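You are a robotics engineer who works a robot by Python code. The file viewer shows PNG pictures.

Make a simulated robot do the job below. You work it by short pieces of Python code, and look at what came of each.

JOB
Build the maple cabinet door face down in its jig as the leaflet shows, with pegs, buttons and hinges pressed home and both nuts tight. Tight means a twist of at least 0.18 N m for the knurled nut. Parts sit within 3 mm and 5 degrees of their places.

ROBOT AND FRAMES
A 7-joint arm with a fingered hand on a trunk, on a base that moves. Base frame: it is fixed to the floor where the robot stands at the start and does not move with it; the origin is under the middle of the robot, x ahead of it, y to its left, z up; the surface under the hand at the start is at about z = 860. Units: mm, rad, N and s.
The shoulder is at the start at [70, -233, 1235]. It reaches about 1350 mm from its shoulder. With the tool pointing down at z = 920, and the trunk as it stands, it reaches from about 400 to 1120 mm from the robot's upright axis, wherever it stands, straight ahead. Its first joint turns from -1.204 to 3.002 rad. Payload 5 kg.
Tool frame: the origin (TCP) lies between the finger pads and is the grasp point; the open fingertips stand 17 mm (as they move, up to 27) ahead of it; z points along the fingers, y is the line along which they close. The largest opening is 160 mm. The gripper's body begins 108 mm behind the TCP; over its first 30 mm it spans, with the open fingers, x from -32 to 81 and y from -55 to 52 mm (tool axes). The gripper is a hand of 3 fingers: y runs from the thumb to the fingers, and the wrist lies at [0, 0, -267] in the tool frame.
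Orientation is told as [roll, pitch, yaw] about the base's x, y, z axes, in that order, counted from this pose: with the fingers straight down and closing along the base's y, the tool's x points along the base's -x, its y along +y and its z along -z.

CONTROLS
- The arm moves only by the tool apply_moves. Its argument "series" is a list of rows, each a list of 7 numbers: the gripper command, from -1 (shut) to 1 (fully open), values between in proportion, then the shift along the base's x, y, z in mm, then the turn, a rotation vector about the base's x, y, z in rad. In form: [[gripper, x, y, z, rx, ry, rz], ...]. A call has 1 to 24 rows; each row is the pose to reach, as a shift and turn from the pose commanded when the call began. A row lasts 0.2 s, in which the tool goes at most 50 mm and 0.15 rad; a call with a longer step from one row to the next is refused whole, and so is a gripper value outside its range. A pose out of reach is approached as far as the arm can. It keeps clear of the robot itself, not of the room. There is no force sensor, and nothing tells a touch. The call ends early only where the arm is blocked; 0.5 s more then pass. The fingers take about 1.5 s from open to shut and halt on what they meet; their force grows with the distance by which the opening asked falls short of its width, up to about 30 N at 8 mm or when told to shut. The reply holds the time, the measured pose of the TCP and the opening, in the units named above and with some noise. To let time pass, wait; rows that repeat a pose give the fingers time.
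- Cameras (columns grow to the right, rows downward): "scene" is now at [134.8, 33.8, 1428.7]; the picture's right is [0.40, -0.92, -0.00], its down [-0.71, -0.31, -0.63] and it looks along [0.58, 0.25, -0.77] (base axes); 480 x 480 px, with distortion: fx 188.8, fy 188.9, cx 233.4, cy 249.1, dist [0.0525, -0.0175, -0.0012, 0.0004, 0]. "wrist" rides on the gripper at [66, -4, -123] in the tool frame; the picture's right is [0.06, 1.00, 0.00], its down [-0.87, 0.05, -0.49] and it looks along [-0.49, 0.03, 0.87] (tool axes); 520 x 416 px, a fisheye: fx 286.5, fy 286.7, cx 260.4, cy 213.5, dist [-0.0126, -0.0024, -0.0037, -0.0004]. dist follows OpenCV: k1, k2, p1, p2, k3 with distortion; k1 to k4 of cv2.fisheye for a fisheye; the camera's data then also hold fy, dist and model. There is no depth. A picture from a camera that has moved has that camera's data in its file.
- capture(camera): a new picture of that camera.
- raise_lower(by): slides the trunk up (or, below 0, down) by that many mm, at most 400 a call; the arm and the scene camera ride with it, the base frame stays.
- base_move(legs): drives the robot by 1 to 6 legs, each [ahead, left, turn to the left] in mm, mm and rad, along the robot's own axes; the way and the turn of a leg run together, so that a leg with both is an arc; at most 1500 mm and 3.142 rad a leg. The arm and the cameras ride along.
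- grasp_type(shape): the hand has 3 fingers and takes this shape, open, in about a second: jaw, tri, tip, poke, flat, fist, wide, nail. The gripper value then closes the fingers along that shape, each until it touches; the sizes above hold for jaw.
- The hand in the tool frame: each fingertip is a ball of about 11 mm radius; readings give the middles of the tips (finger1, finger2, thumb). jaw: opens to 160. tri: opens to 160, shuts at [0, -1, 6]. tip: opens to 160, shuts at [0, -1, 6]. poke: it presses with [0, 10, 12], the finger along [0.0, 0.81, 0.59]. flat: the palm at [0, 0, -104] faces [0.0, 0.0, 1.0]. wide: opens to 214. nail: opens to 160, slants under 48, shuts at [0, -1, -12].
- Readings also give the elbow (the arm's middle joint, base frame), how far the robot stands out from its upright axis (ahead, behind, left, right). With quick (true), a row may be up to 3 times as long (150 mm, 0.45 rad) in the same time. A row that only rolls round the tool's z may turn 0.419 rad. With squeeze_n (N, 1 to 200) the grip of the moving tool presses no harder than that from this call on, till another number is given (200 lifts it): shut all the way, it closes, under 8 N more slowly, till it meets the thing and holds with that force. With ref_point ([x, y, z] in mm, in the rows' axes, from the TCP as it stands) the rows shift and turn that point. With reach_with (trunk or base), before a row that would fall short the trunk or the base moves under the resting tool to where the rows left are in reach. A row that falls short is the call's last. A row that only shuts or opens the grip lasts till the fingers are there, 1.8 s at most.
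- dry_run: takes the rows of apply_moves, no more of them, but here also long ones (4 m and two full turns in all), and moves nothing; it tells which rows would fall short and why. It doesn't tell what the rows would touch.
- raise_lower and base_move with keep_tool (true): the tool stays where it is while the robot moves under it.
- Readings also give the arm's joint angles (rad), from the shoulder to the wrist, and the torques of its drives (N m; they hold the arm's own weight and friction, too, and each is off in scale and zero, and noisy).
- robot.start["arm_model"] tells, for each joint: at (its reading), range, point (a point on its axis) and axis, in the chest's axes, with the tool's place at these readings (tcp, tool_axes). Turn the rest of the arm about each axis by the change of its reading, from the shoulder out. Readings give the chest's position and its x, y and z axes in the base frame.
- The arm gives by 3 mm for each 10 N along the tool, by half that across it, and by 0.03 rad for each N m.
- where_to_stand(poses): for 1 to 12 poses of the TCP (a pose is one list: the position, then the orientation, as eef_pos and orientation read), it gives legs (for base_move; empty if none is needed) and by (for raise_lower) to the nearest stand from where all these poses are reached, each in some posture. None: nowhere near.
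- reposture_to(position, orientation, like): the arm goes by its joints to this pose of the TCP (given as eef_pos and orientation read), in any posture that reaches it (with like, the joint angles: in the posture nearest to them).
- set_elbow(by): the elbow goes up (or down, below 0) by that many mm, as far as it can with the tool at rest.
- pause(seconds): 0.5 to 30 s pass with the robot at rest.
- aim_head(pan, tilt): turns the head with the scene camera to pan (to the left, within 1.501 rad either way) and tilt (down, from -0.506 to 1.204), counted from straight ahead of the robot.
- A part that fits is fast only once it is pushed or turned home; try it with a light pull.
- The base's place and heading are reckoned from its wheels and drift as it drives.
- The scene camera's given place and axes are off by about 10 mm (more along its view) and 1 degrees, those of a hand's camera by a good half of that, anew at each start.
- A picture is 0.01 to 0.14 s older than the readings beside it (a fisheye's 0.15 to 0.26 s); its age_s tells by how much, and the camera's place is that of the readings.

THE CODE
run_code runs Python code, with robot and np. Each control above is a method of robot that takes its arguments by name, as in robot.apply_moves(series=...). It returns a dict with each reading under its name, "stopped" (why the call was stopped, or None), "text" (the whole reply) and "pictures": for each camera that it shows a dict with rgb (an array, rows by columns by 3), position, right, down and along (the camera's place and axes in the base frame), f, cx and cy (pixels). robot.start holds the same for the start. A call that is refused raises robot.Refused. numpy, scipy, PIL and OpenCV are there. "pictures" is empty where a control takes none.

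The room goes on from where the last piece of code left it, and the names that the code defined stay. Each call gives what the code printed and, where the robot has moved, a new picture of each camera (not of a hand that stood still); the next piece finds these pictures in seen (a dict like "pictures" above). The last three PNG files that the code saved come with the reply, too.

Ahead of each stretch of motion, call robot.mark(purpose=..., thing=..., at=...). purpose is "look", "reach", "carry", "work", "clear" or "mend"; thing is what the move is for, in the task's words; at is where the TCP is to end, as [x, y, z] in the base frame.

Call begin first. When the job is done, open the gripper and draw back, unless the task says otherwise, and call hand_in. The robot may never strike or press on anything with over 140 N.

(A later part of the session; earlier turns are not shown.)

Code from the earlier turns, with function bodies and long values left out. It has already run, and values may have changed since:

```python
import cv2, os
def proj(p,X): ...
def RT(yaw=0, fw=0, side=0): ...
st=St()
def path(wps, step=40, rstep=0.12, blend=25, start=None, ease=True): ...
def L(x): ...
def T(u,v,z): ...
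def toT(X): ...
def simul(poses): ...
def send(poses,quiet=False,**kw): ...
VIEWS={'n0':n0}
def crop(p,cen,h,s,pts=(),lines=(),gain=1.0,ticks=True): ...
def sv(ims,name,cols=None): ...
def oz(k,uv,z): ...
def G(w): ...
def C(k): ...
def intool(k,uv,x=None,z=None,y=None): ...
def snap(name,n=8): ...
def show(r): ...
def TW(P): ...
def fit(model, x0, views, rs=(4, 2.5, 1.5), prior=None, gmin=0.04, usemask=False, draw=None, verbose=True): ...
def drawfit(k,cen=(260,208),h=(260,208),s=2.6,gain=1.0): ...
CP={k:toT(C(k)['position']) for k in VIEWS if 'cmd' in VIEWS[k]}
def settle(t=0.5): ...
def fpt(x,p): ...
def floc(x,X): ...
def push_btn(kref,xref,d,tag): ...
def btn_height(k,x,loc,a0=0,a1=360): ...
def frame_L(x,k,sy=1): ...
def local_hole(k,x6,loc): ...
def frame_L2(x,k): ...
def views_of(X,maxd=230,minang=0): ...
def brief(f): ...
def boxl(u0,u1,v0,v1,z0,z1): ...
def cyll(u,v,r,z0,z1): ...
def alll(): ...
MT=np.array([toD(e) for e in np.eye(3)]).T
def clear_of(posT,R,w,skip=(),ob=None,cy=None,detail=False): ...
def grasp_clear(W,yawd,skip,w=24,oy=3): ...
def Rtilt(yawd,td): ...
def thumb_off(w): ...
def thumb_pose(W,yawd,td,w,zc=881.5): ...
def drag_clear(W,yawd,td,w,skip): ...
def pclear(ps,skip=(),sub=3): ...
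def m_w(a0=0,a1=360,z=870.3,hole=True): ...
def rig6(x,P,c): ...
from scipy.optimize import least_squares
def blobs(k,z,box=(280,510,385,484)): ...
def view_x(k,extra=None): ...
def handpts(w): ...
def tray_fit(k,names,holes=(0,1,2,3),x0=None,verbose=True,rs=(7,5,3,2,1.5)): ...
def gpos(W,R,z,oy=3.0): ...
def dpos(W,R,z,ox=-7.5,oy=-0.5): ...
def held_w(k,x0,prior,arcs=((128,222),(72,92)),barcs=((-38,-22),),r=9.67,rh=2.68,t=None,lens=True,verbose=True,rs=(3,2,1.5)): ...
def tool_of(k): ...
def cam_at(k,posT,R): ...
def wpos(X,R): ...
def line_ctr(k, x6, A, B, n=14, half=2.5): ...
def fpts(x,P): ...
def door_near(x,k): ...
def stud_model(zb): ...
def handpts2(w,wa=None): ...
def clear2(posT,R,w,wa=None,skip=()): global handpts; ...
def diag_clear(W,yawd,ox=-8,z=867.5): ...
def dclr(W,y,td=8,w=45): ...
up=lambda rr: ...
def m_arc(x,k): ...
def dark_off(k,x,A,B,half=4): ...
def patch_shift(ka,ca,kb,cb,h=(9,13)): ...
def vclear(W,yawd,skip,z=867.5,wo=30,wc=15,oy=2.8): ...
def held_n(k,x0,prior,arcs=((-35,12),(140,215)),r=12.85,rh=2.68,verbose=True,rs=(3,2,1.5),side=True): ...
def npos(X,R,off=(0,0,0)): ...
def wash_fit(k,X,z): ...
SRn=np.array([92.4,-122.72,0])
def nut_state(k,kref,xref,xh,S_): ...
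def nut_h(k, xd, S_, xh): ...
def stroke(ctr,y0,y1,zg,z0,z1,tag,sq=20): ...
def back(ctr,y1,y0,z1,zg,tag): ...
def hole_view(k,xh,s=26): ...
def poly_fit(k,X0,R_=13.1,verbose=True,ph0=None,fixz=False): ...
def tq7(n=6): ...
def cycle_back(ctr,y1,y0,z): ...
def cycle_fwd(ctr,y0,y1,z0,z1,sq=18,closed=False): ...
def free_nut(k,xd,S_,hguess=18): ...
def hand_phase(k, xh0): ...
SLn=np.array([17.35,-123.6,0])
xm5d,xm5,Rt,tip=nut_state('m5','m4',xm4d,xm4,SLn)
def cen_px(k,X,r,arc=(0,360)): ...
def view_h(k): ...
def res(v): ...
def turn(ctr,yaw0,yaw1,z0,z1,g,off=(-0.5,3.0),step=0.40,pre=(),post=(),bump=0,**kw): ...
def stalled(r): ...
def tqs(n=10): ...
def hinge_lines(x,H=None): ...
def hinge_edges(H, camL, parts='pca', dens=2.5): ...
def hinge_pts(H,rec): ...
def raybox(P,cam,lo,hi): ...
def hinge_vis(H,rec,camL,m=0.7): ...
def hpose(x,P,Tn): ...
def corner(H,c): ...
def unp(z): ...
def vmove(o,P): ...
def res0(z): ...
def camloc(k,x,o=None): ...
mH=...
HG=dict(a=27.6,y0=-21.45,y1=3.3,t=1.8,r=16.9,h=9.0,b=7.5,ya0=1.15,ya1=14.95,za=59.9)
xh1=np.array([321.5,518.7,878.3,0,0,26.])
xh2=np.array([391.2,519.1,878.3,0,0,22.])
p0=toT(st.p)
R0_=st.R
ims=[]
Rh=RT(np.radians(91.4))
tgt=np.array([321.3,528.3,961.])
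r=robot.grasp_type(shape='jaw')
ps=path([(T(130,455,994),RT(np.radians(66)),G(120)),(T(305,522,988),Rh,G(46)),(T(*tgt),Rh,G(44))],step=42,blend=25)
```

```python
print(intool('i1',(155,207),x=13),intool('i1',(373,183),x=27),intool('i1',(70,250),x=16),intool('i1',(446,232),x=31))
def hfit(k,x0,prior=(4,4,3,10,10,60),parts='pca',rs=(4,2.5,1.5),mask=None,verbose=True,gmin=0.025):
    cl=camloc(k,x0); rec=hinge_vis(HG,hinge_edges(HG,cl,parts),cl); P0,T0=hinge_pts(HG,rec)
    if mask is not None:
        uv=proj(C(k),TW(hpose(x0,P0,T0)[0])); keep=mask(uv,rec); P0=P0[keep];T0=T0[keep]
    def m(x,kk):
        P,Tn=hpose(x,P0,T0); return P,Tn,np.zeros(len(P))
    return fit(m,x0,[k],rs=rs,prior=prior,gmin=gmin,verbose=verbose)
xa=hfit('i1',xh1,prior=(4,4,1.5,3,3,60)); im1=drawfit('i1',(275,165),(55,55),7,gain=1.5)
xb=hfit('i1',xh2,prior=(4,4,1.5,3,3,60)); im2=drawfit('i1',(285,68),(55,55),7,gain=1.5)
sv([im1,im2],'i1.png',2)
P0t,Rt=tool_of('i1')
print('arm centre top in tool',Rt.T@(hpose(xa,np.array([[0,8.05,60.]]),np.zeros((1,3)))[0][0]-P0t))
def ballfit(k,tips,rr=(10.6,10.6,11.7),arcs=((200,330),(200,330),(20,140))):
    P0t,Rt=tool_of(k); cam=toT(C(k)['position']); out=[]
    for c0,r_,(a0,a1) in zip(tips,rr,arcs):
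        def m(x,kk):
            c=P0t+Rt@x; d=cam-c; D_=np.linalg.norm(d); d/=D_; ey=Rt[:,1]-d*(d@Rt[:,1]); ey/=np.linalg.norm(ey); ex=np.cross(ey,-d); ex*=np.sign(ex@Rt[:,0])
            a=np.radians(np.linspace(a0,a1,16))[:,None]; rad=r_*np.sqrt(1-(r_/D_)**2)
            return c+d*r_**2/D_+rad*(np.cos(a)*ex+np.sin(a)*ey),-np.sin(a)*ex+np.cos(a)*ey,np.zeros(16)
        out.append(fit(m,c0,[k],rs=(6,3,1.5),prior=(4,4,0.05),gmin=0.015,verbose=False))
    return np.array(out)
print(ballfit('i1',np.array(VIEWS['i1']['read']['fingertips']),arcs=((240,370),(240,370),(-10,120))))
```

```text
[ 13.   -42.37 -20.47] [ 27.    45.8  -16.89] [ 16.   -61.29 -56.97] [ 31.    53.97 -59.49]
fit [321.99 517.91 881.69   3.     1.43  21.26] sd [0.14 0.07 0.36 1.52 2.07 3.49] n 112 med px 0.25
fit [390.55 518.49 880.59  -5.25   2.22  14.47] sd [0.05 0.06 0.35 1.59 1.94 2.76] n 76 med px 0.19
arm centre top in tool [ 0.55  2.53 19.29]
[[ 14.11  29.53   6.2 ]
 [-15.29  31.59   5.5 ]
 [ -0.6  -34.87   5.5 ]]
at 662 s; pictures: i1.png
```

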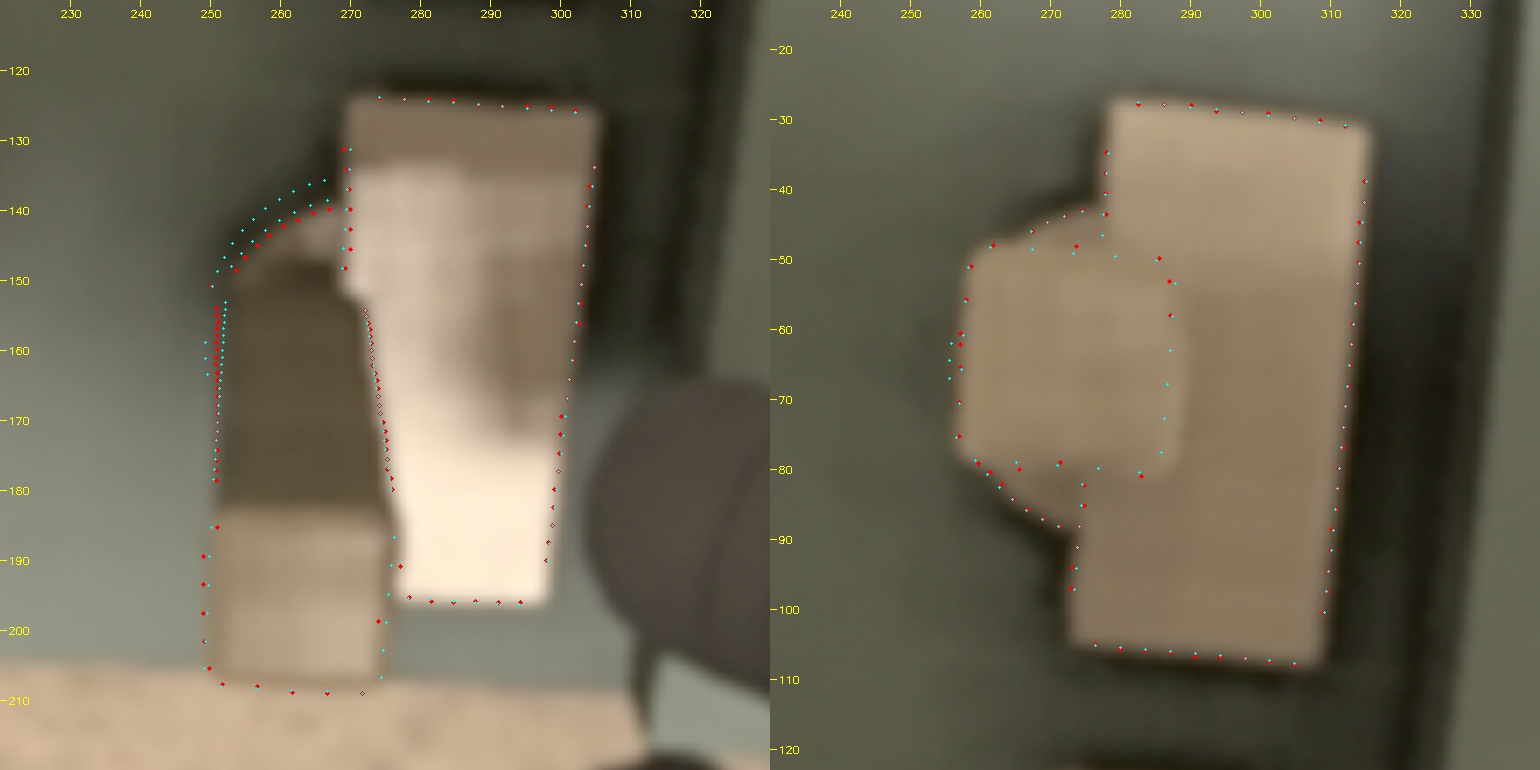

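```python
Rh=RT(np.radians(91.2))
ps=path([(T(321.9,526.6,940),Rh,G(38)),(T(321.9,526.6,908),Rh,G(32))],step=18,blend=5)
send(ps,squeeze_n=200); show(settle()); snap('i2'); CP['i2']=toT(C('i2')['position'])
def nofing(k,extra=3):
    # keep samples that the fingertips and last links do not hide
    P0t,Rt=tool_of(k); f=np.array(VIEWS[k]['read']['fingertips'])+[-0.6,-1.1,0]; cam=toT(C(k)['position']); balls=[]
    for c,r_,d1,d2 in zip(f,(10.6,10.6,11.7),((0,14,-23),(0,14,-23),(0,-9,-26)),((0,32,-62),(0,32,-62),(0,-38,-62))):
        for t in np.linspace(0,1,5): balls.append((c+np.array(d1)*t,r_+2.0*t))
        for t in np.linspace(0,1,5): balls.append((c+np.array(d1)*(1-t)+np.array(d2)*t,r_+2+3*t))
    U=np.array([proj(C(k),T(*(P0t+Rt@c))) for c,_ in balls]); Rp_=np.array([286.5*r_/np.linalg.norm(P0t+Rt@c-cam) for c,r_ in balls])
    return lambda uv,rec:(np.linalg.norm(uv[:,None]-U[None],axis=2)>Rp_+extra).all(1)
xa2=hfit('i2',[322,518,880.5,0,0,21],prior=(4,4,2,3,3,60),mask=nofing('i2')); im1=drawfit('i2',(270,200),(75,75),6,gain=1.6)
xb2=hfit('i2',[390.5,518.5,880.5,0,0,15],prior=(4,4,2,3,3,60)); im2=drawfit('i2',(290,75),(75,75),6,gain=1.6)
sv([im1,im2],'i2.png',2)
P0t,Rt=tool_of('i2')
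print('arm centre in tool',Rt.T@(hpose(xa2,np.array([[0,8.05,22.]]),np.zeros((1,3)))[0][0]-P0t))
print(ballfit('i2',np.array(VIEWS['i2']['read']['fingertips']),arcs=((240,370),(240,370),(-10,120))))
```

```text
t 663.1 cmd [321.9 526.6 908. ] read-cmd [-2.1  1.8  0.5] fk-cmd [-4.4 -3.5 26.6] rot [ 1. -1.  2.] w 29.9 elb 428.0 q [ 2.35  0.61 -2.31  1.83 -1.19  0.53 -0.93] tq [44.44, -10.34, 16.7, -7.45, 0.06, 0.19, 0.14]
t 663.6 cmd [321.9 526.6 908. ] read-cmd [-1.9  2.   0.4] fk-cmd [-4.8 -3.  26.6] rot [ 1. -1.  2.] w 31.2 elb 428.0 q [ 2.35  0.61 -2.31  1.83 -1.19  0.53 -0.94] tq [44.66, -10.34, 16.84, -7.29, -0.05, 0.22, 0.22]
i2 cam-cmd [-3.14  1.91 -0.51] read-cmd [-1.91  2.    0.4 ] fk-cmd [-4.78 -2.95 26.62] tips [[15.1, 26.7, 5.3], [-14.6, 25.9, 6.6], [-0.4, -26.7, 4.8]] w 31.2
fit [322.48 518.21 883.93  -0.31  20.96  61.28] sd [0.09 0.06 0.27 1.11 3.67 4.35] n 89 med px 0.18
fit [390.81 519.41 880.02  -0.86  -1.15  15.46] sd [0.04 0.04 0.19 1.09 1.2  2.04] n 71 med px 0.15
arm centre in tool [0.54 0.34 2.08]
[[ 15.05  26.89   5.3 ]
 [-15.48  26.49   6.6 ]
 [  0.   -27.38   4.8 ]]
at 664 s; pictures: scene, wrist, i2.png
```

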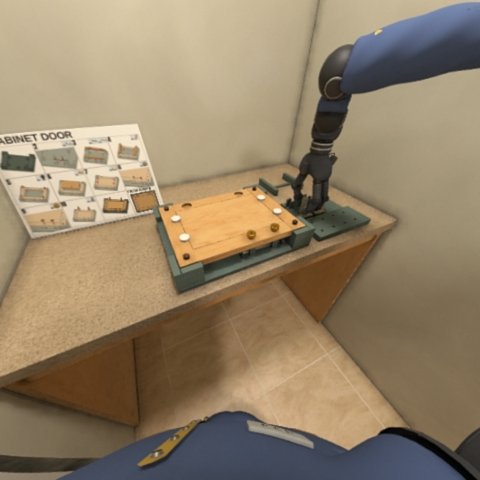

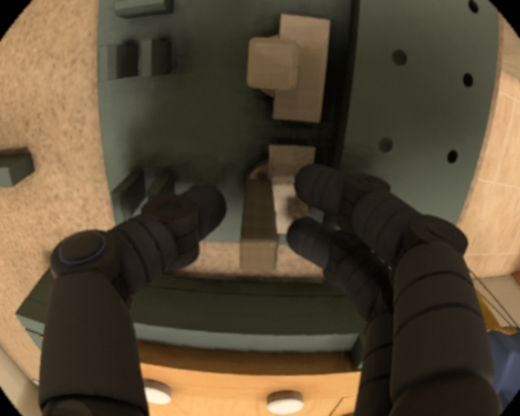

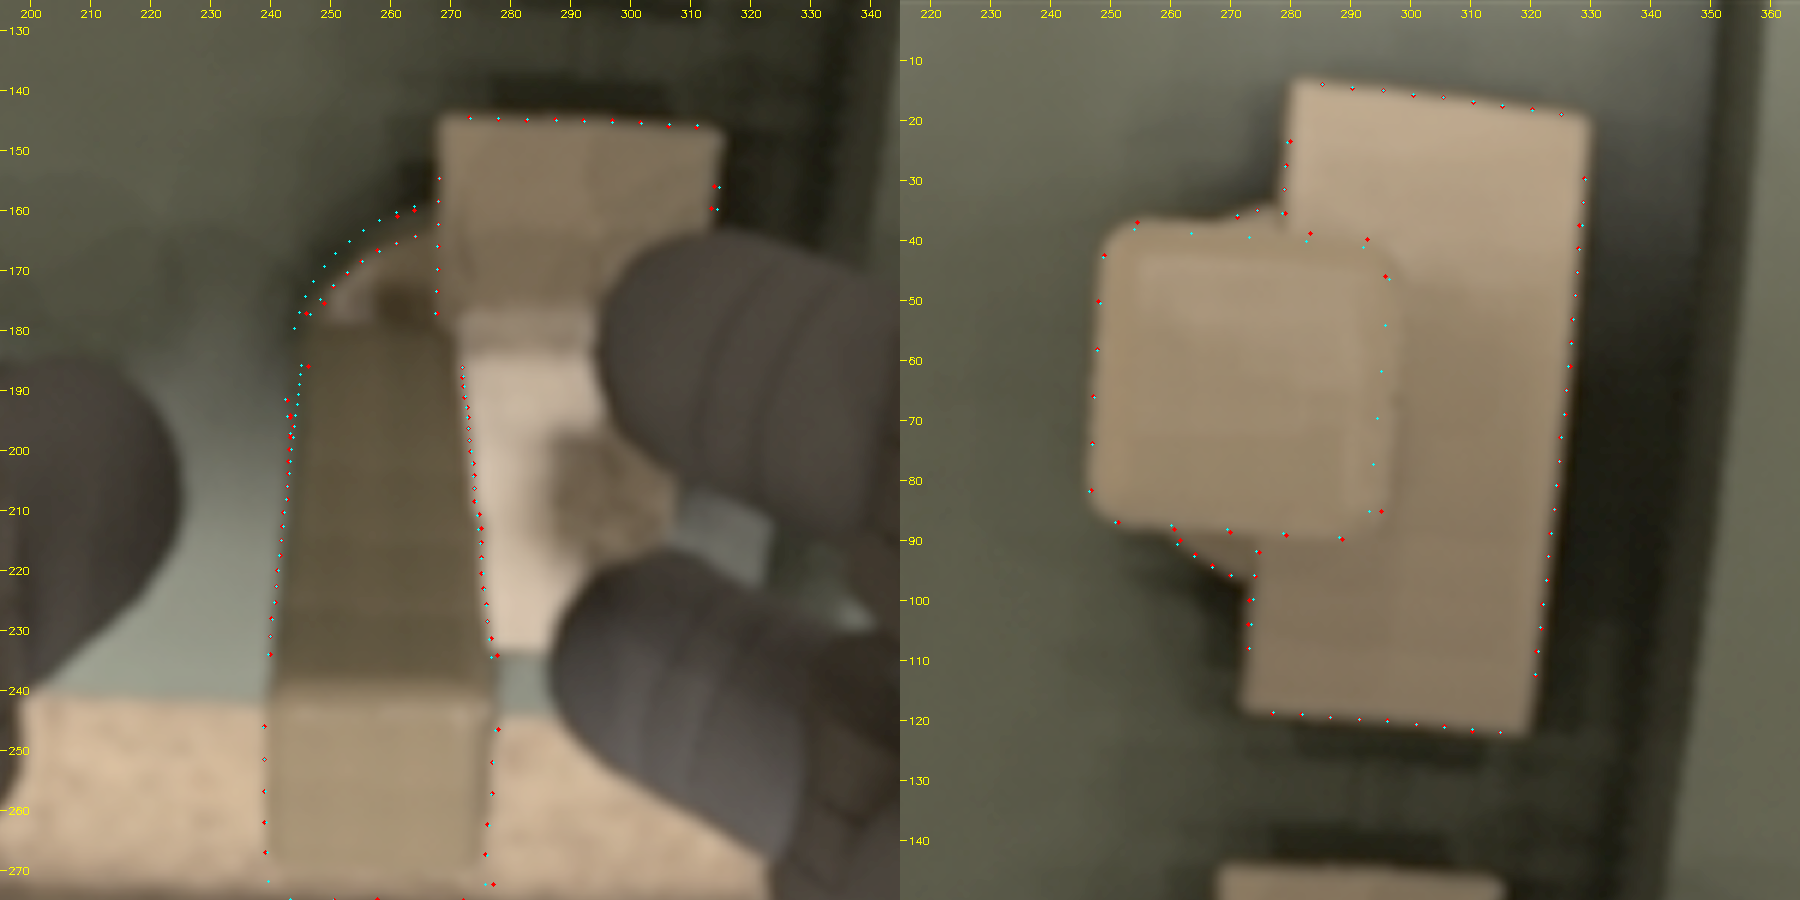

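```python
VS=['q18','e10','h12','b5','i1','i2']; VI={'q18':[2],'e10':[1,2],'h12':[1,2],'b5':[2],'i1':[1,2],'i2':[1,2]}
of0={'q18':[-2.2,1.2,-1.5,-2,5,-1],'e10':[0,-.7,-.6,7,4.7,15],'h12':[-1.5,.4,0,0,-1,6],'b5':[1.4,.7,1.2,-2,-4,-7],'i1':[0.3,-0.7,1.5,0,0,0],'i2':[0,0.2,1.5,0,0,0]}
z1=np.r_[[27.64,-21.47,3.31,1.8,16.6,9,7.5,1.0,15.0,59.9],321.1,518.7,390.9,519.1,878.3,24,18,np.concatenate([of0[k] for k in VS])]
zp=np.r_[[27.64,-21.47,3.31,1.8,16.6,9,7.5,1.0,15.0,59.9],321.1,518.7,390.9,519.1,880,24,18,np.zeros(36)]
pr2=np.r_[3,3,3,0.6,1,1,2,3,3,4,4,4,4,4,1,50,50,np.tile([1.2,1.2,1.2,4,4,4],6)]
for it in range(3):
    H,xs,of=unp(z1); REC={}
    for k in VS:
        for i in VI[k]:
            cl=camloc(k,xs[i],of[k]); rec=[q for q in hinge_vis(H,hinge_edges(H,cl,dens=1.8),cl) if q[4]!='cb' and not(q[4]=='at' and not 0.18<q[3]<0.82)]
            if k in('i1','i2'):
                uv=proj(C(k),TW(vmove(of[k],hpose(xs[i],*hinge_pts(H,rec))[0]))); keep=nofing(k)(uv,rec); rec=[q for q,o in zip(rec,keep) if o]
            REC[k,i]=rec
    z1=fit(mH,z1,VS,rs=(3,2) if it==0 else (1.3,),prior=pr2,gmin=0.02,verbose=False)
    obs=fit.obs; cams=fit.cams
    def res1(z):
        o=[(((proj(cams[k],TW(mH(z,k)[0]))-obs[k][0])*obs[k][1]).sum(1))[obs[k][2]]/.5 for k in VS]
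        return np.r_[np.concatenate(o),3*(z-zp)/pr2]
    z1=least_squares(res1,z1,loss='soft_l1',x_scale='jac').x
fit.x=z1
H,xs,of=unp(z1); print({k:round(float(v),2) for k,v in H.items()},xs); print(of)
sv([drawfit('i2',(270,200),(75,75),6,gain=2),drawfit('i2',(290,75),(75,75),6,gain=2)],'i2.png',2)
P0t,Rt=tool_of('i2')
print('arm centre in tool',Rt.T@(vmove(of['i2'],hpose(xs[1],np.array([[0,(H['ya0']+H['ya1'])/2,22.]]),np.zeros((1,3)))[0])[0]-P0t))
```

```text
{'a': 27.46, 'y0': -20.86, 'y1': 3.65, 't': 1.68, 'r': 16.83, 'h': 9.0, 'b': 7.52, 'ya0': 1.51, 'ya1': 15.56, 'za': 59.46} {1: array([321.47, 517.87, 879.91,   0.  ,   0.  ,  44.12]), 2: array([390.6 , 518.86, 879.91,   0.  ,   0.  ,  15.07])}
{'q18': array([-1.1 ,  0.46, -2.23, -0.11,  0.83,  0.27]), 'e10': array([ 0.02, -1.79, -1.45,  1.5 ,  0.83, -0.57]), 'h12': array([-1.72,  0.5 , -0.27,  1.48, -2.92, -0.4 ]), 'b5': array([ 1.64, -0.01,  0.14, -0.22, -1.78,  0.48]), 'i1': array([ 0.15, -0.74,  1.46, -0.19,  2.07, -0.7 ]), 'i2': array([ 0.27,  0.05,  0.87,  3.33, -0.44,  1.22])}
arm centre in tool [-0.56  0.23  5.2 ]
at 664 s; pictures: i2.png
```

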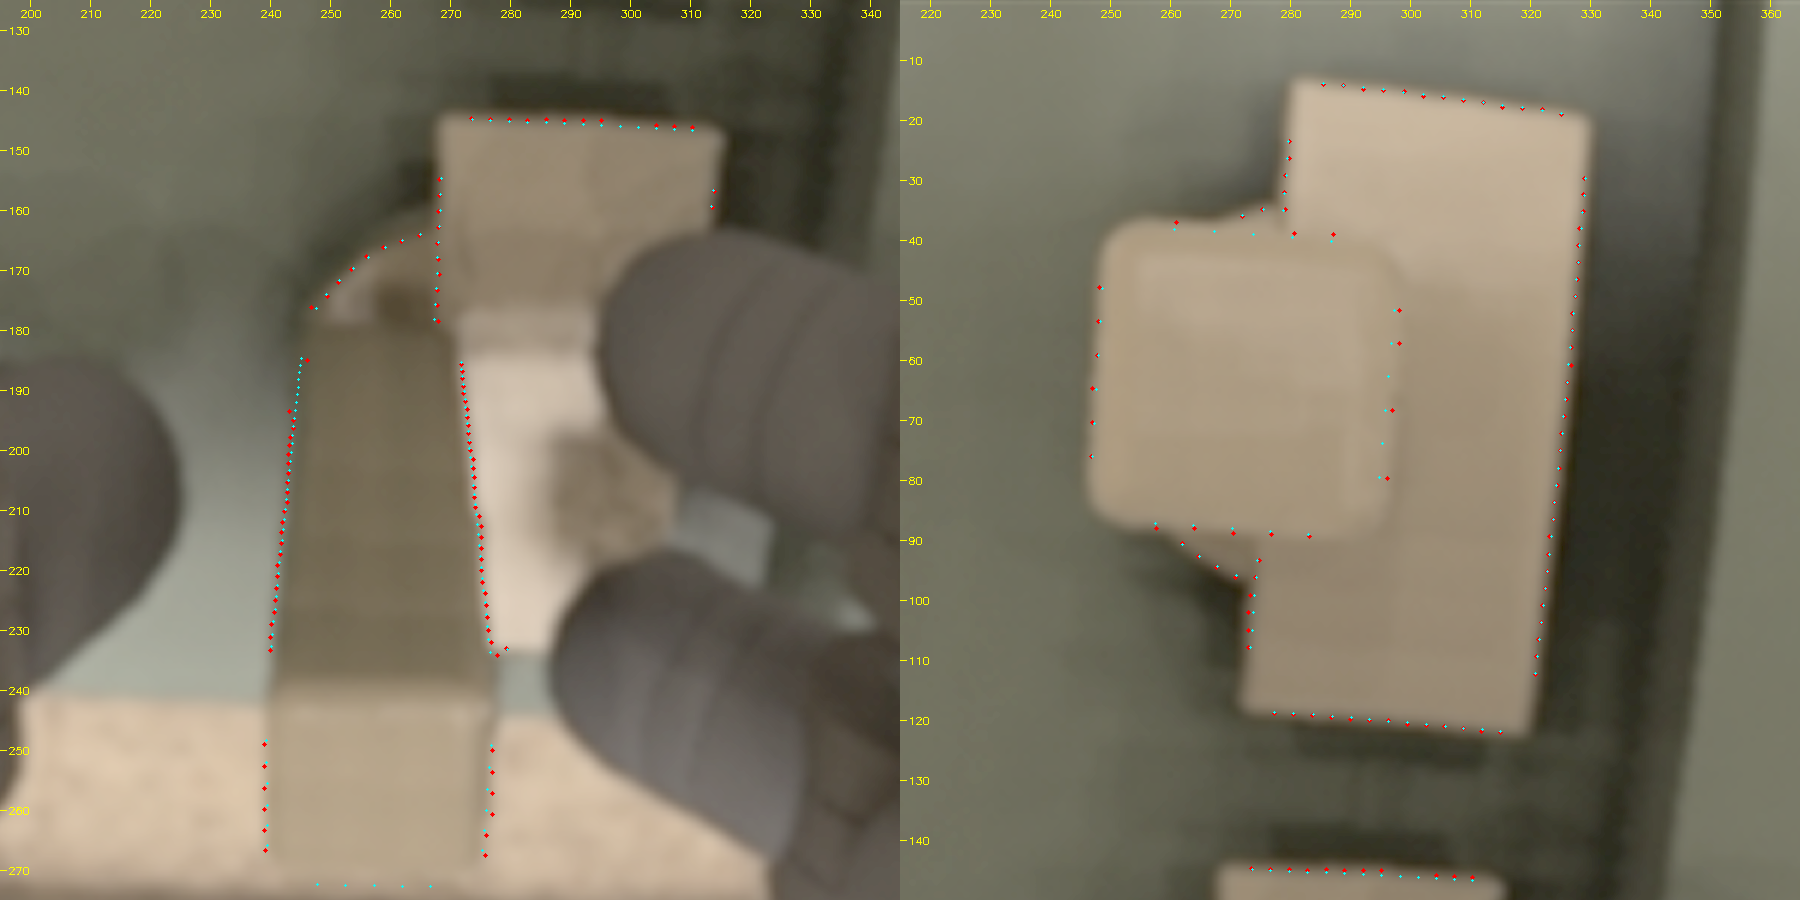

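```python
HG=dict(a=27.5,y0=-21.0,y1=3.6,t=1.7,r=16.85,h=10.0,b=7.5,ya0=1.3,ya1=15.55,za=59.3)
Rh=RT(np.radians(91.8))
pg=T(321.7,527.5,908)
send([(pg,Rh,G(18)),(pg,Rh,-1)],squeeze_n=200); print(st.last['fingertips'])
robot.mark(purpose='carry',thing='first hinge',at=L(T(-75.3,673,962)))
send([(pg+[0,0,5],Rh,-1),(pg+[0,0,16],Rh,-1),(pg+[0,0,24],Rh,-1)]); show(settle()); snap('i3'); CP['i3']=toT(C('i3')['position'])
x0=np.array([321.5,518.5,904.5,0,0,35])
xa3=hfit('i3',x0,prior=(4,4,2,40,40,80),mask=nofing('i3'),rs=(6,4,2.5,1.5)); sv([drawfit('i3',(270,200),(75,75),6,gain=2),crop(C('i3'),(270,200),(75,75),6,gain=2)],'i3.png',2)
```

```text
t 665.0 cmd [321.7 527.5 908. ] read-cmd [-1.3  0.2 -0.3] fk-cmd [-3.8 -3.  27.3] rot [-1. -1.  1.] w 7.6 elb 428.0 q [ 2.35  0.61 -2.31  1.83 -1.19  0.53 -0.95] tq [44.11, -11.1, 16.94, -7.16, 0.0, 0.15, 0.24]
[[14.9, 11.1, 6.7], [-14.9, 16.1, 6.1], [-0.1, -17.8, 4.9]]
t 666.1 cmd [321.7 527.5 932. ] read-cmd [-2.8  0.5  2. ] fk-cmd [-5.3 -2.7 26.4] rot [ 1. -1.  1.] w 5.1 elb 421.0 q [ 2.38  0.61 -2.3   1.81 -1.22  0.56 -0.96] tq [44.0, -11.62, 16.65, -8.09, -0.09, 0.27, 0.16]
t 666.6 cmd [321.7 527.5 932. ] read-cmd [-2.8  0.5  2. ] fk-cmd [-5.3 -2.7 26.4] rot [-1. -1.  1.] w 5.0 elb 421.0 q [ 2.38  0.61 -2.3   1.81 -1.22  0.56 -0.96] tq [44.7, -11.15, 16.83, -8.19, 0.02, 0.15, 0.14]
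i3 cam-cmd [-3.46  1.23  0.7 ] read-cmd [-2.77  0.52  2.  ] fk-cmd [-5.26 -2.66 26.36] tips [[15.1, 0.6, 2.7], [-14.6, 17.2, 7.5], [-0.1, -11.7, 3.0]] w 5.0
fit [320.52 520.23 908.77 -17.59  31.93 -91.62] sd [ 0.33  0.36  0.85  6.9  12.98 15.75] n 21 med px 0.57
at 667 s; pictures: scene, wrist, i3.png
```

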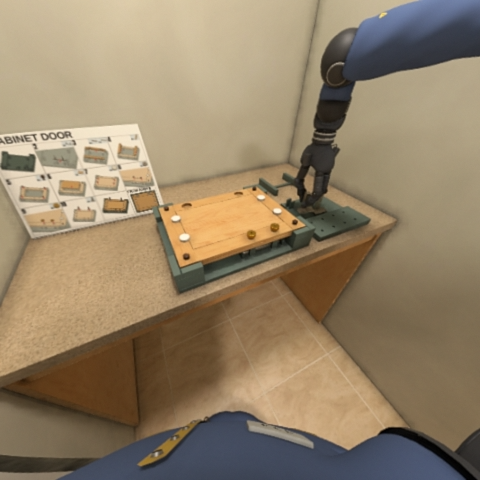

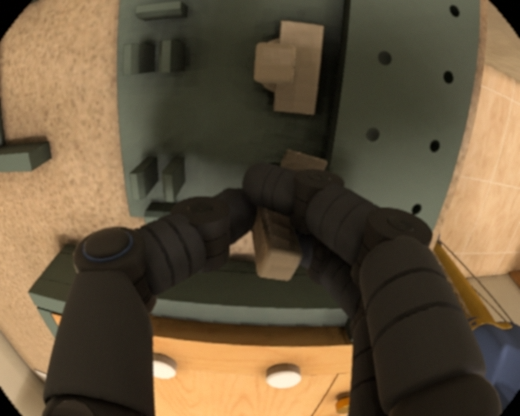

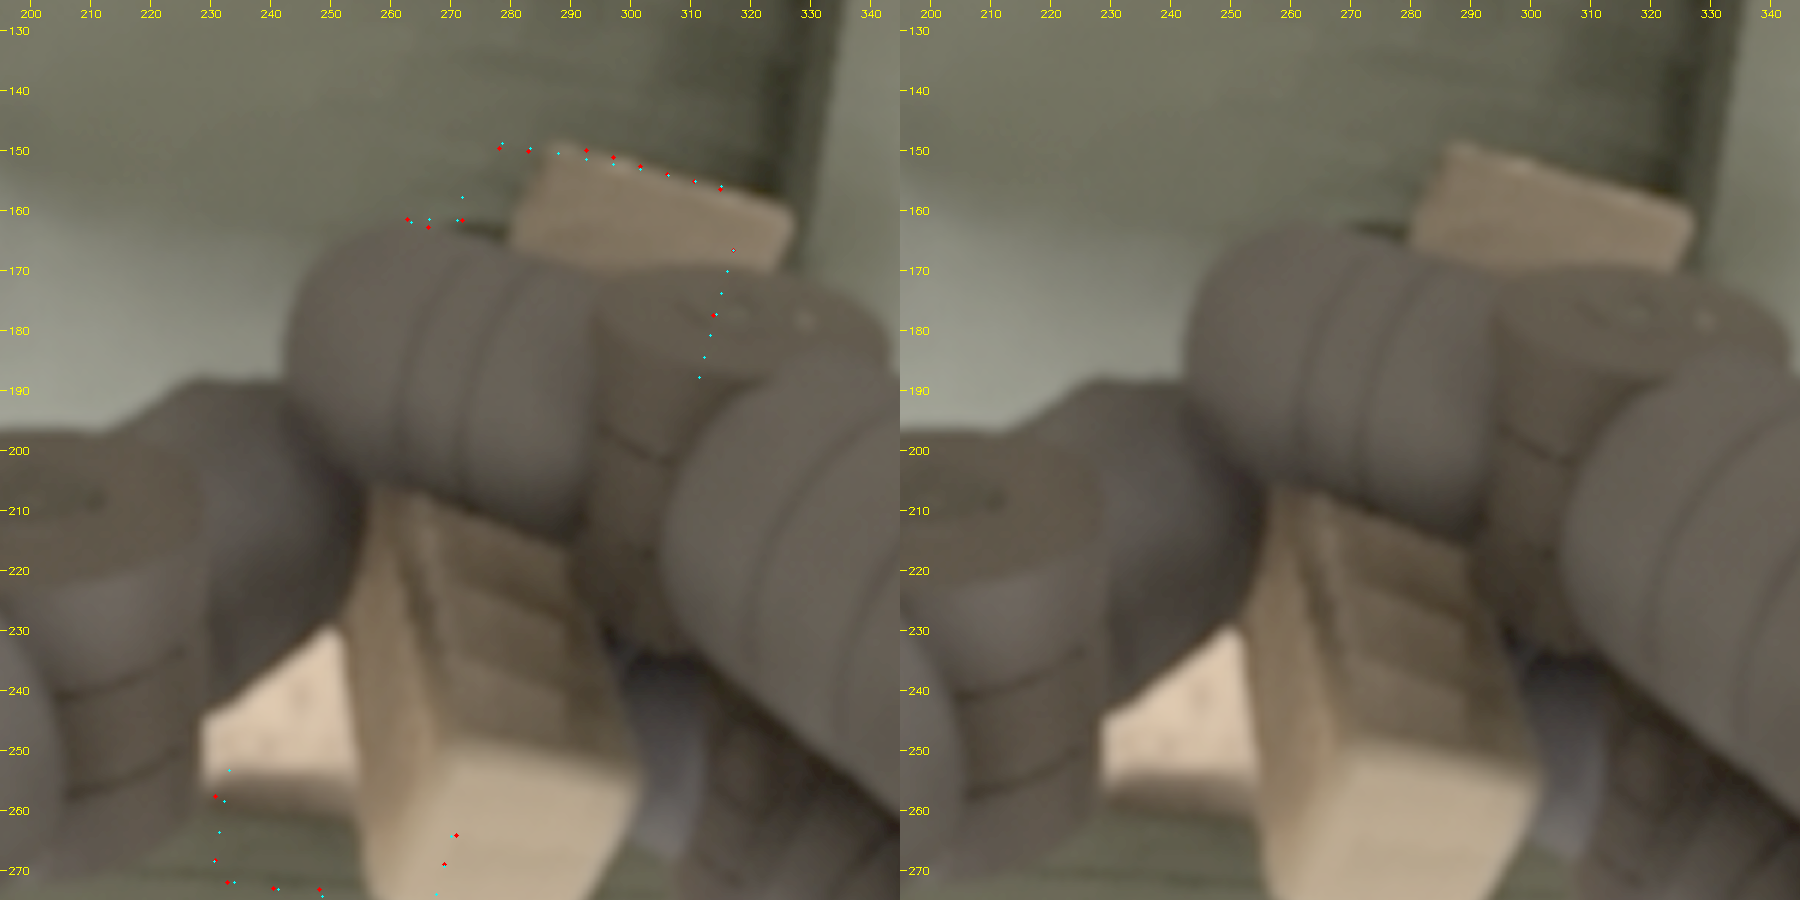

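```python
def pfit(k,picks,x0,prior=(10,10,10,300,300,400)):
    P=np.array([corner(HG,c) for c,_ in picks]); U=np.array([u for _,u in picks]); p=C(k); x0=np.array(x0,float)
    s=least_squares(lambda x:np.r_[((proj(p,TW(hpose(x,P,P)[0]))-U)/0.7).ravel(),(x-x0)/prior],x0,x_scale='jac'); print('pfit',s.x.round(1),np.abs(s.fun[:-6]).mean().round(2)); return s.x
x=pfit('i3',[((1,'y1',0),(286.5,148.0)),((1,'y0',0),(328,160.3)),((1,'ya1',1),(268.5,248.5)),((1,'ya0',1),(302.5,255))],[321.5,518.5,904.5,0,0,0],prior=(10,10,2,300,300,400))
sv([crop(C('i3'),(275,215),(80,80),6,gain=2,lines=hinge_lines(x)),crop(C('i3'),(275,215),(80,80),6,gain=2)],'i3.png',2)
```

```text
pfit [ 321.   517.3  904.6  123.5  -68.3 -227.6] 0.37
at 667 s; pictures: i3.png
```

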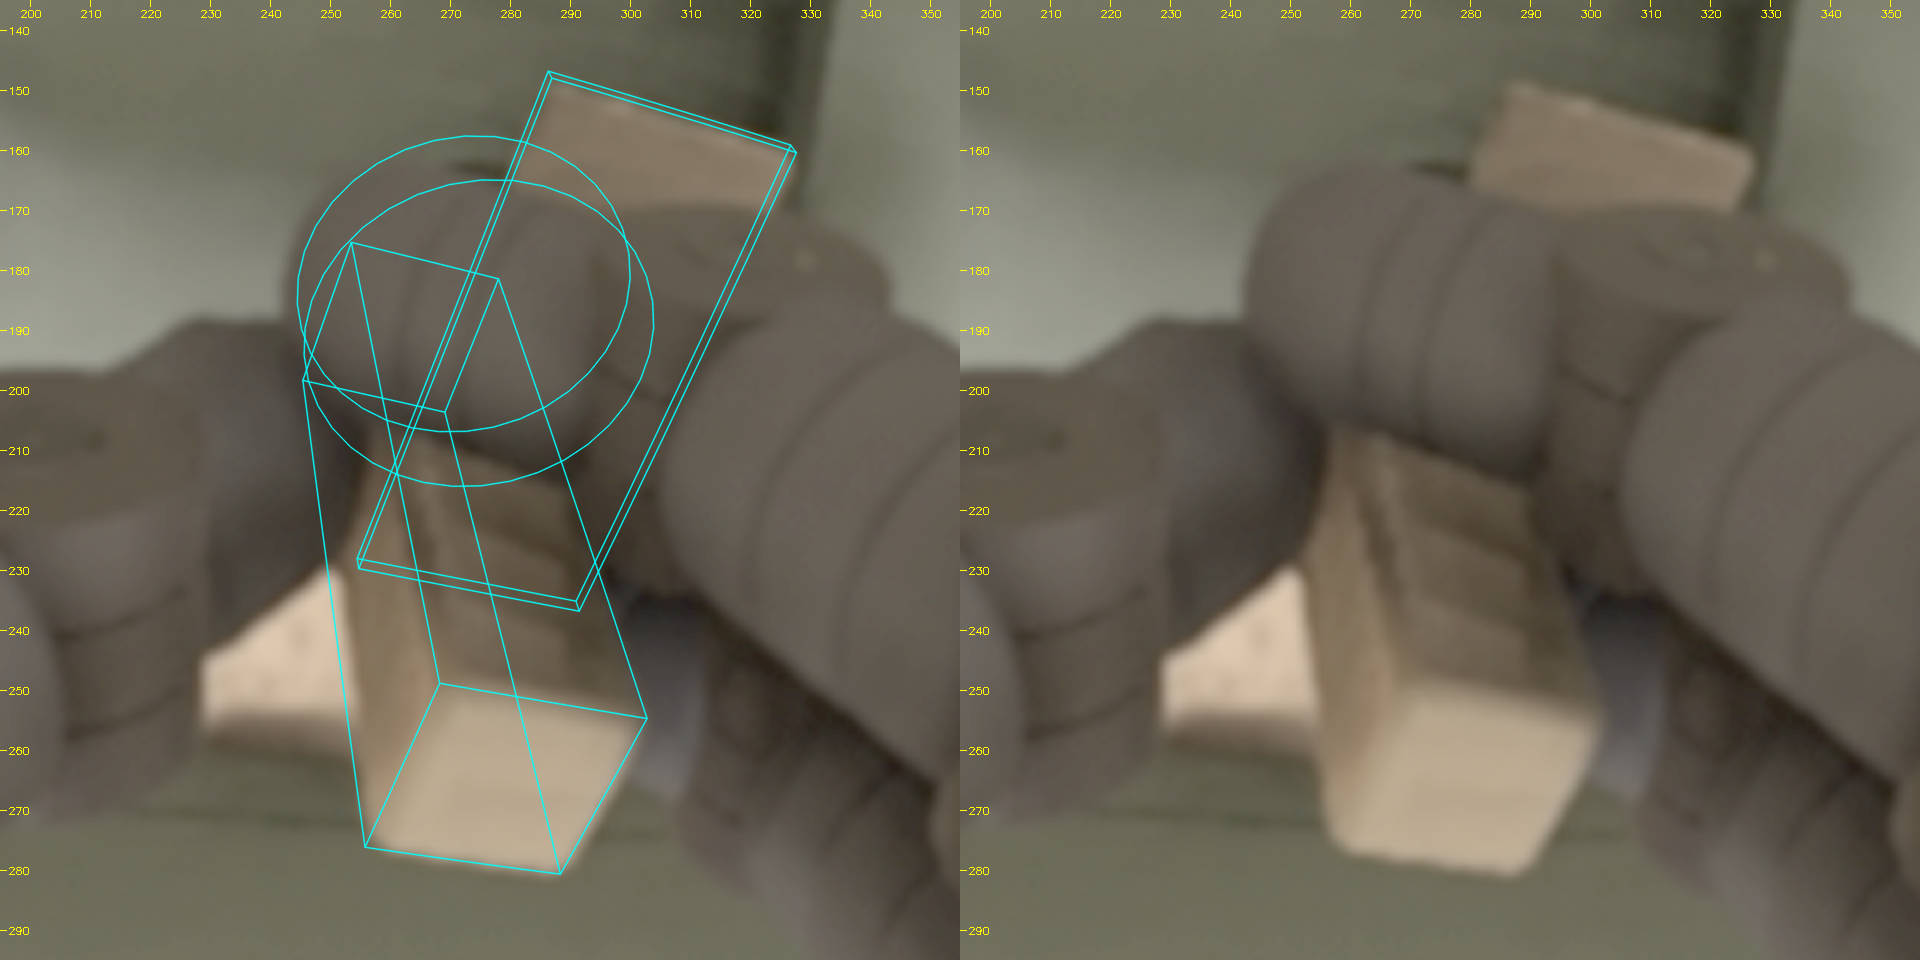

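```python
def render(yawd,hgrip,fy=12.5,ty=-20,oy=2.0):
    R=RT(np.radians(yawd)); Rt=MT@R; xh=np.array([321,518,880,0,0,0.]); c=np.array([321,518+8.4,880+hgrip])-Rt@np.array([0,oy,6])
    cam=cam_at('i2',c,R); cam['rgb']=np.full((416,520,3),90,np.uint8)
    im=crop(cam,(262,200),(75,75),4,lines=hinge_lines(xh)); ov=im.copy(); cp=toT(cam['position'])
    for t0,r_,d1,d2 in zip(([15,fy,6],[-15,fy,6],[0,ty,5]),(10.6,10.6,11.7),((0,16,-21),(0,16,-21),(0,-12,-24)),((0,34,-62),(0,34,-62),(0,-40,-62))):
        B=[(np.array(t0)+np.array(d1)*t,r_+2*t) for t in np.linspace(0,1,6)]+[(np.array(t0)+np.array(d1)*(1-t)+np.array(d2)*t,r_+2+3*t) for t in np.linspace(0,1,6)]
        for p,rr in B:
            X=c+Rt@p; u=(proj(cam,T(*X))-[262-75,200-75])*4; cv2.circle(ov,(int(u[0]),int(u[1])),int(4*286.5*rr/np.linalg.norm(X-cp)),(20,20,20),-1)
    im=cv2.addWeighted(im,.25,ov,.75,0); cv2.putText(im,f'{yawd} h{hgrip}',(30,50),0,0.9,(255,0,0),2); return im
sv([render(135,22),render(135,34),render(45,22),render(45,32),render(90,22,15.5,-17.5),render(90,34,15.5,-17.5)],'rend.png',3)
```

```text
at 667 s; pictures: rend.png
```

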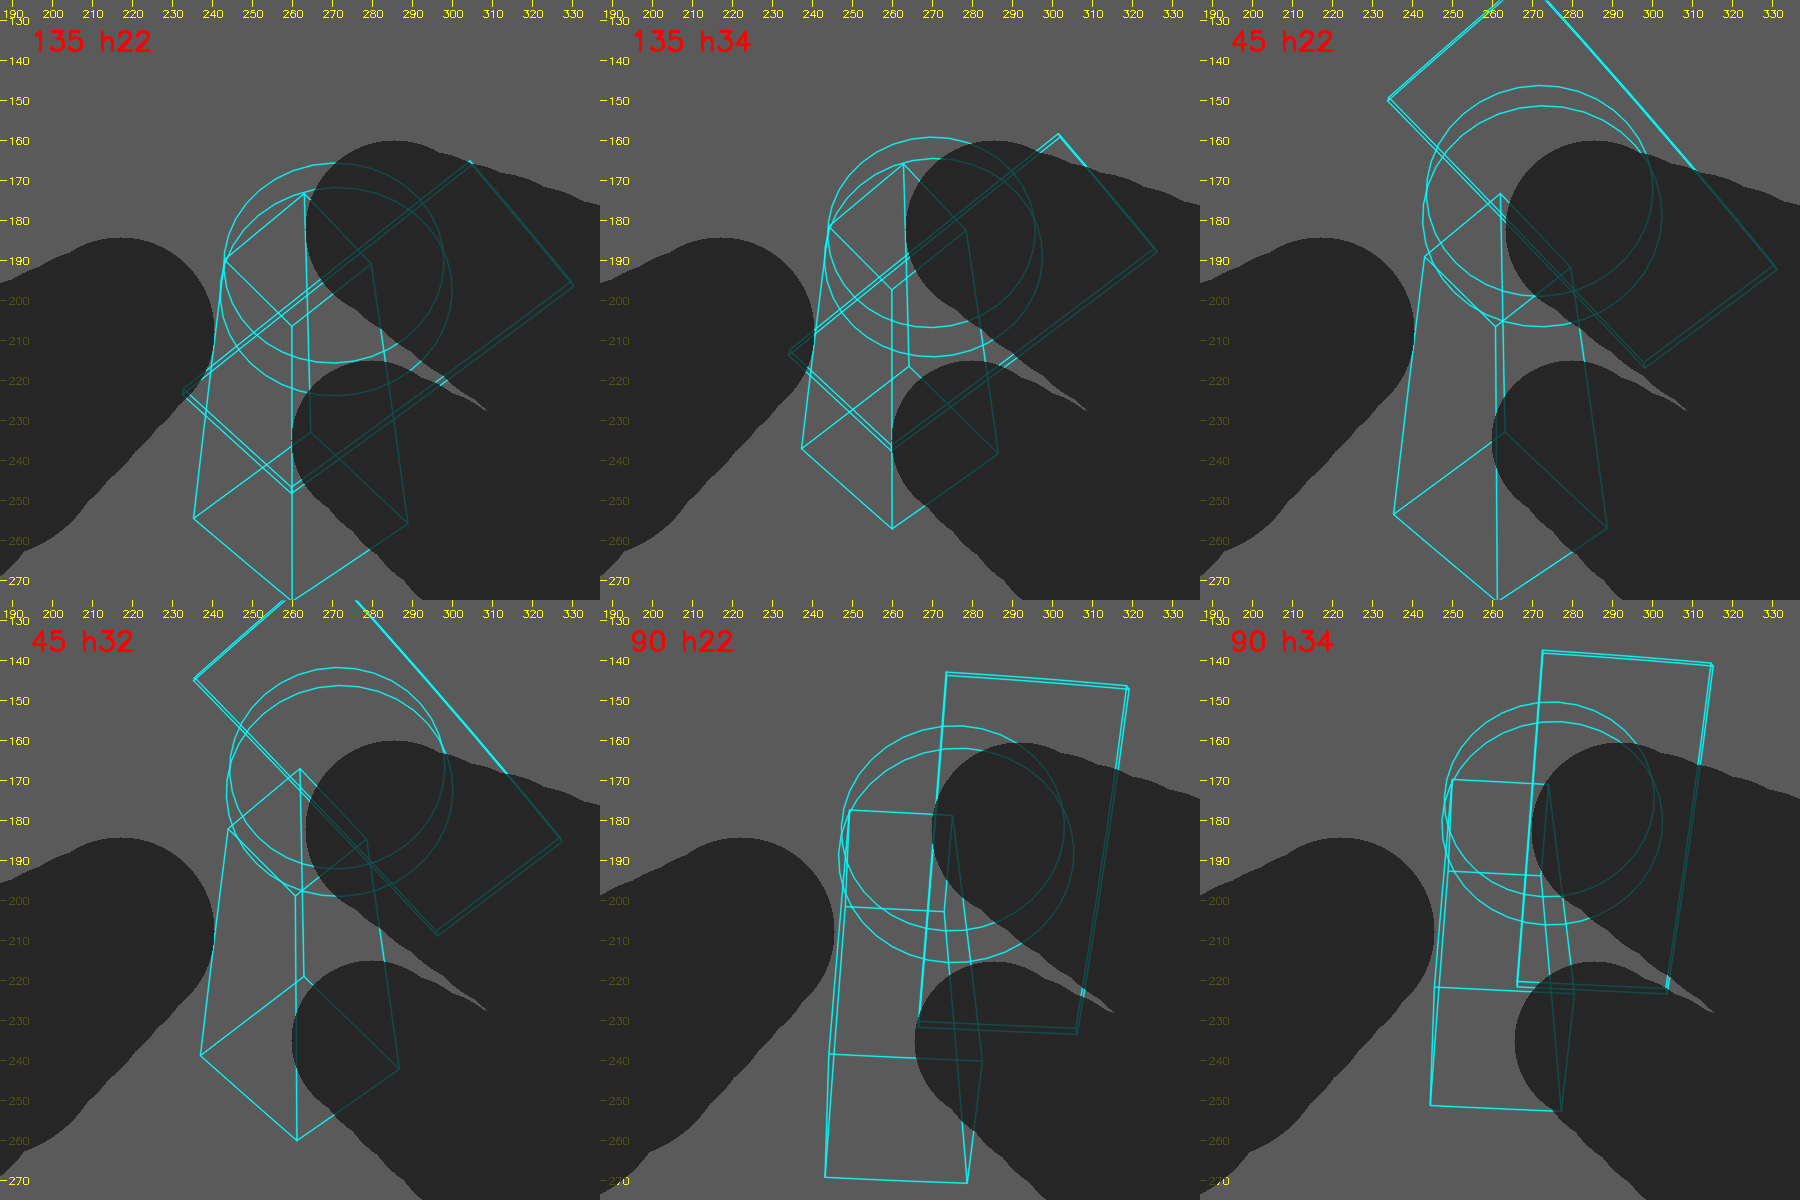

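```python
robot.mark(purpose='mend',thing='first hinge',at=L(T(321,528,920)))
pg=T(321.7,528.5,908)
send([(pg+[0,0,14],Rh,-1),(pg+[0,0,6],Rh,-1),(pg+[0,0,2],Rh,-1),(pg+[0,0,0.5],Rh,-1)],quiet=True); print(st.last['fingertips'])
send([(pg+[0,0,0.5],Rh,G(16)),(pg+[0,0,2],Rh,G(28)),(pg+[0,0,5],Rh,G(42))],quiet=True)
ps=path([(T(322,526,920),RT(np.radians(120)),G(42))],step=40,rstep=0.14)
send(ps); show(settle()); snap('i4'); CP['i4']=toT(C('i4')['position'])
sv([crop(C('i4'),(270,190),(80,80),6,gain=2,lines=hinge_lines([321,518,880.5,0,0,-200])),crop(C('i4'),(270,190),(80,80),6,gain=2)],'i4.png',2)
```

```text
[[15.1, 0.6, 2.7], [-15.4, 17.0, 6.4], [-0.1, -11.7, 3.0]]
t 670.8 cmd [322. 526. 920.] read-cmd [-1.9  1.8  0.2] fk-cmd [-5.2 -2.8 27. ] rot [-2.  5.  1.] w 41.8 elb 427.0 q [ 2.36  0.62 -2.29  1.82 -1.22  0.55 -1.45] tq [43.57, -10.97, 16.62, -7.41, 0.05, 0.13, 0.24]
t 671.3 cmd [322. 526. 920.] read-cmd [-1.8  1.6  0. ] fk-cmd [-5. -3. 27.] rot [-2.  5. -0.] w 41.8 elb 427.0 q [ 2.36  0.62 -2.29  1.82 -1.22  0.55 -1.45] tq [43.66, -11.56, 16.73, -7.5, -0.1, 0.18, 0.24]
i4 cam-cmd [-3.31  0.19 -0.9 ] read-cmd [-1.84  1.58  0.  ] fk-cmd [-4.98 -3.02 26.97] tips [[14.8, 30.9, 6.4], [-15.2, 30.2, 5.9], [-0.6, -32.2, 4.7]] w 41.8
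at 671 s; pictures: scene, wrist, i4.png
```

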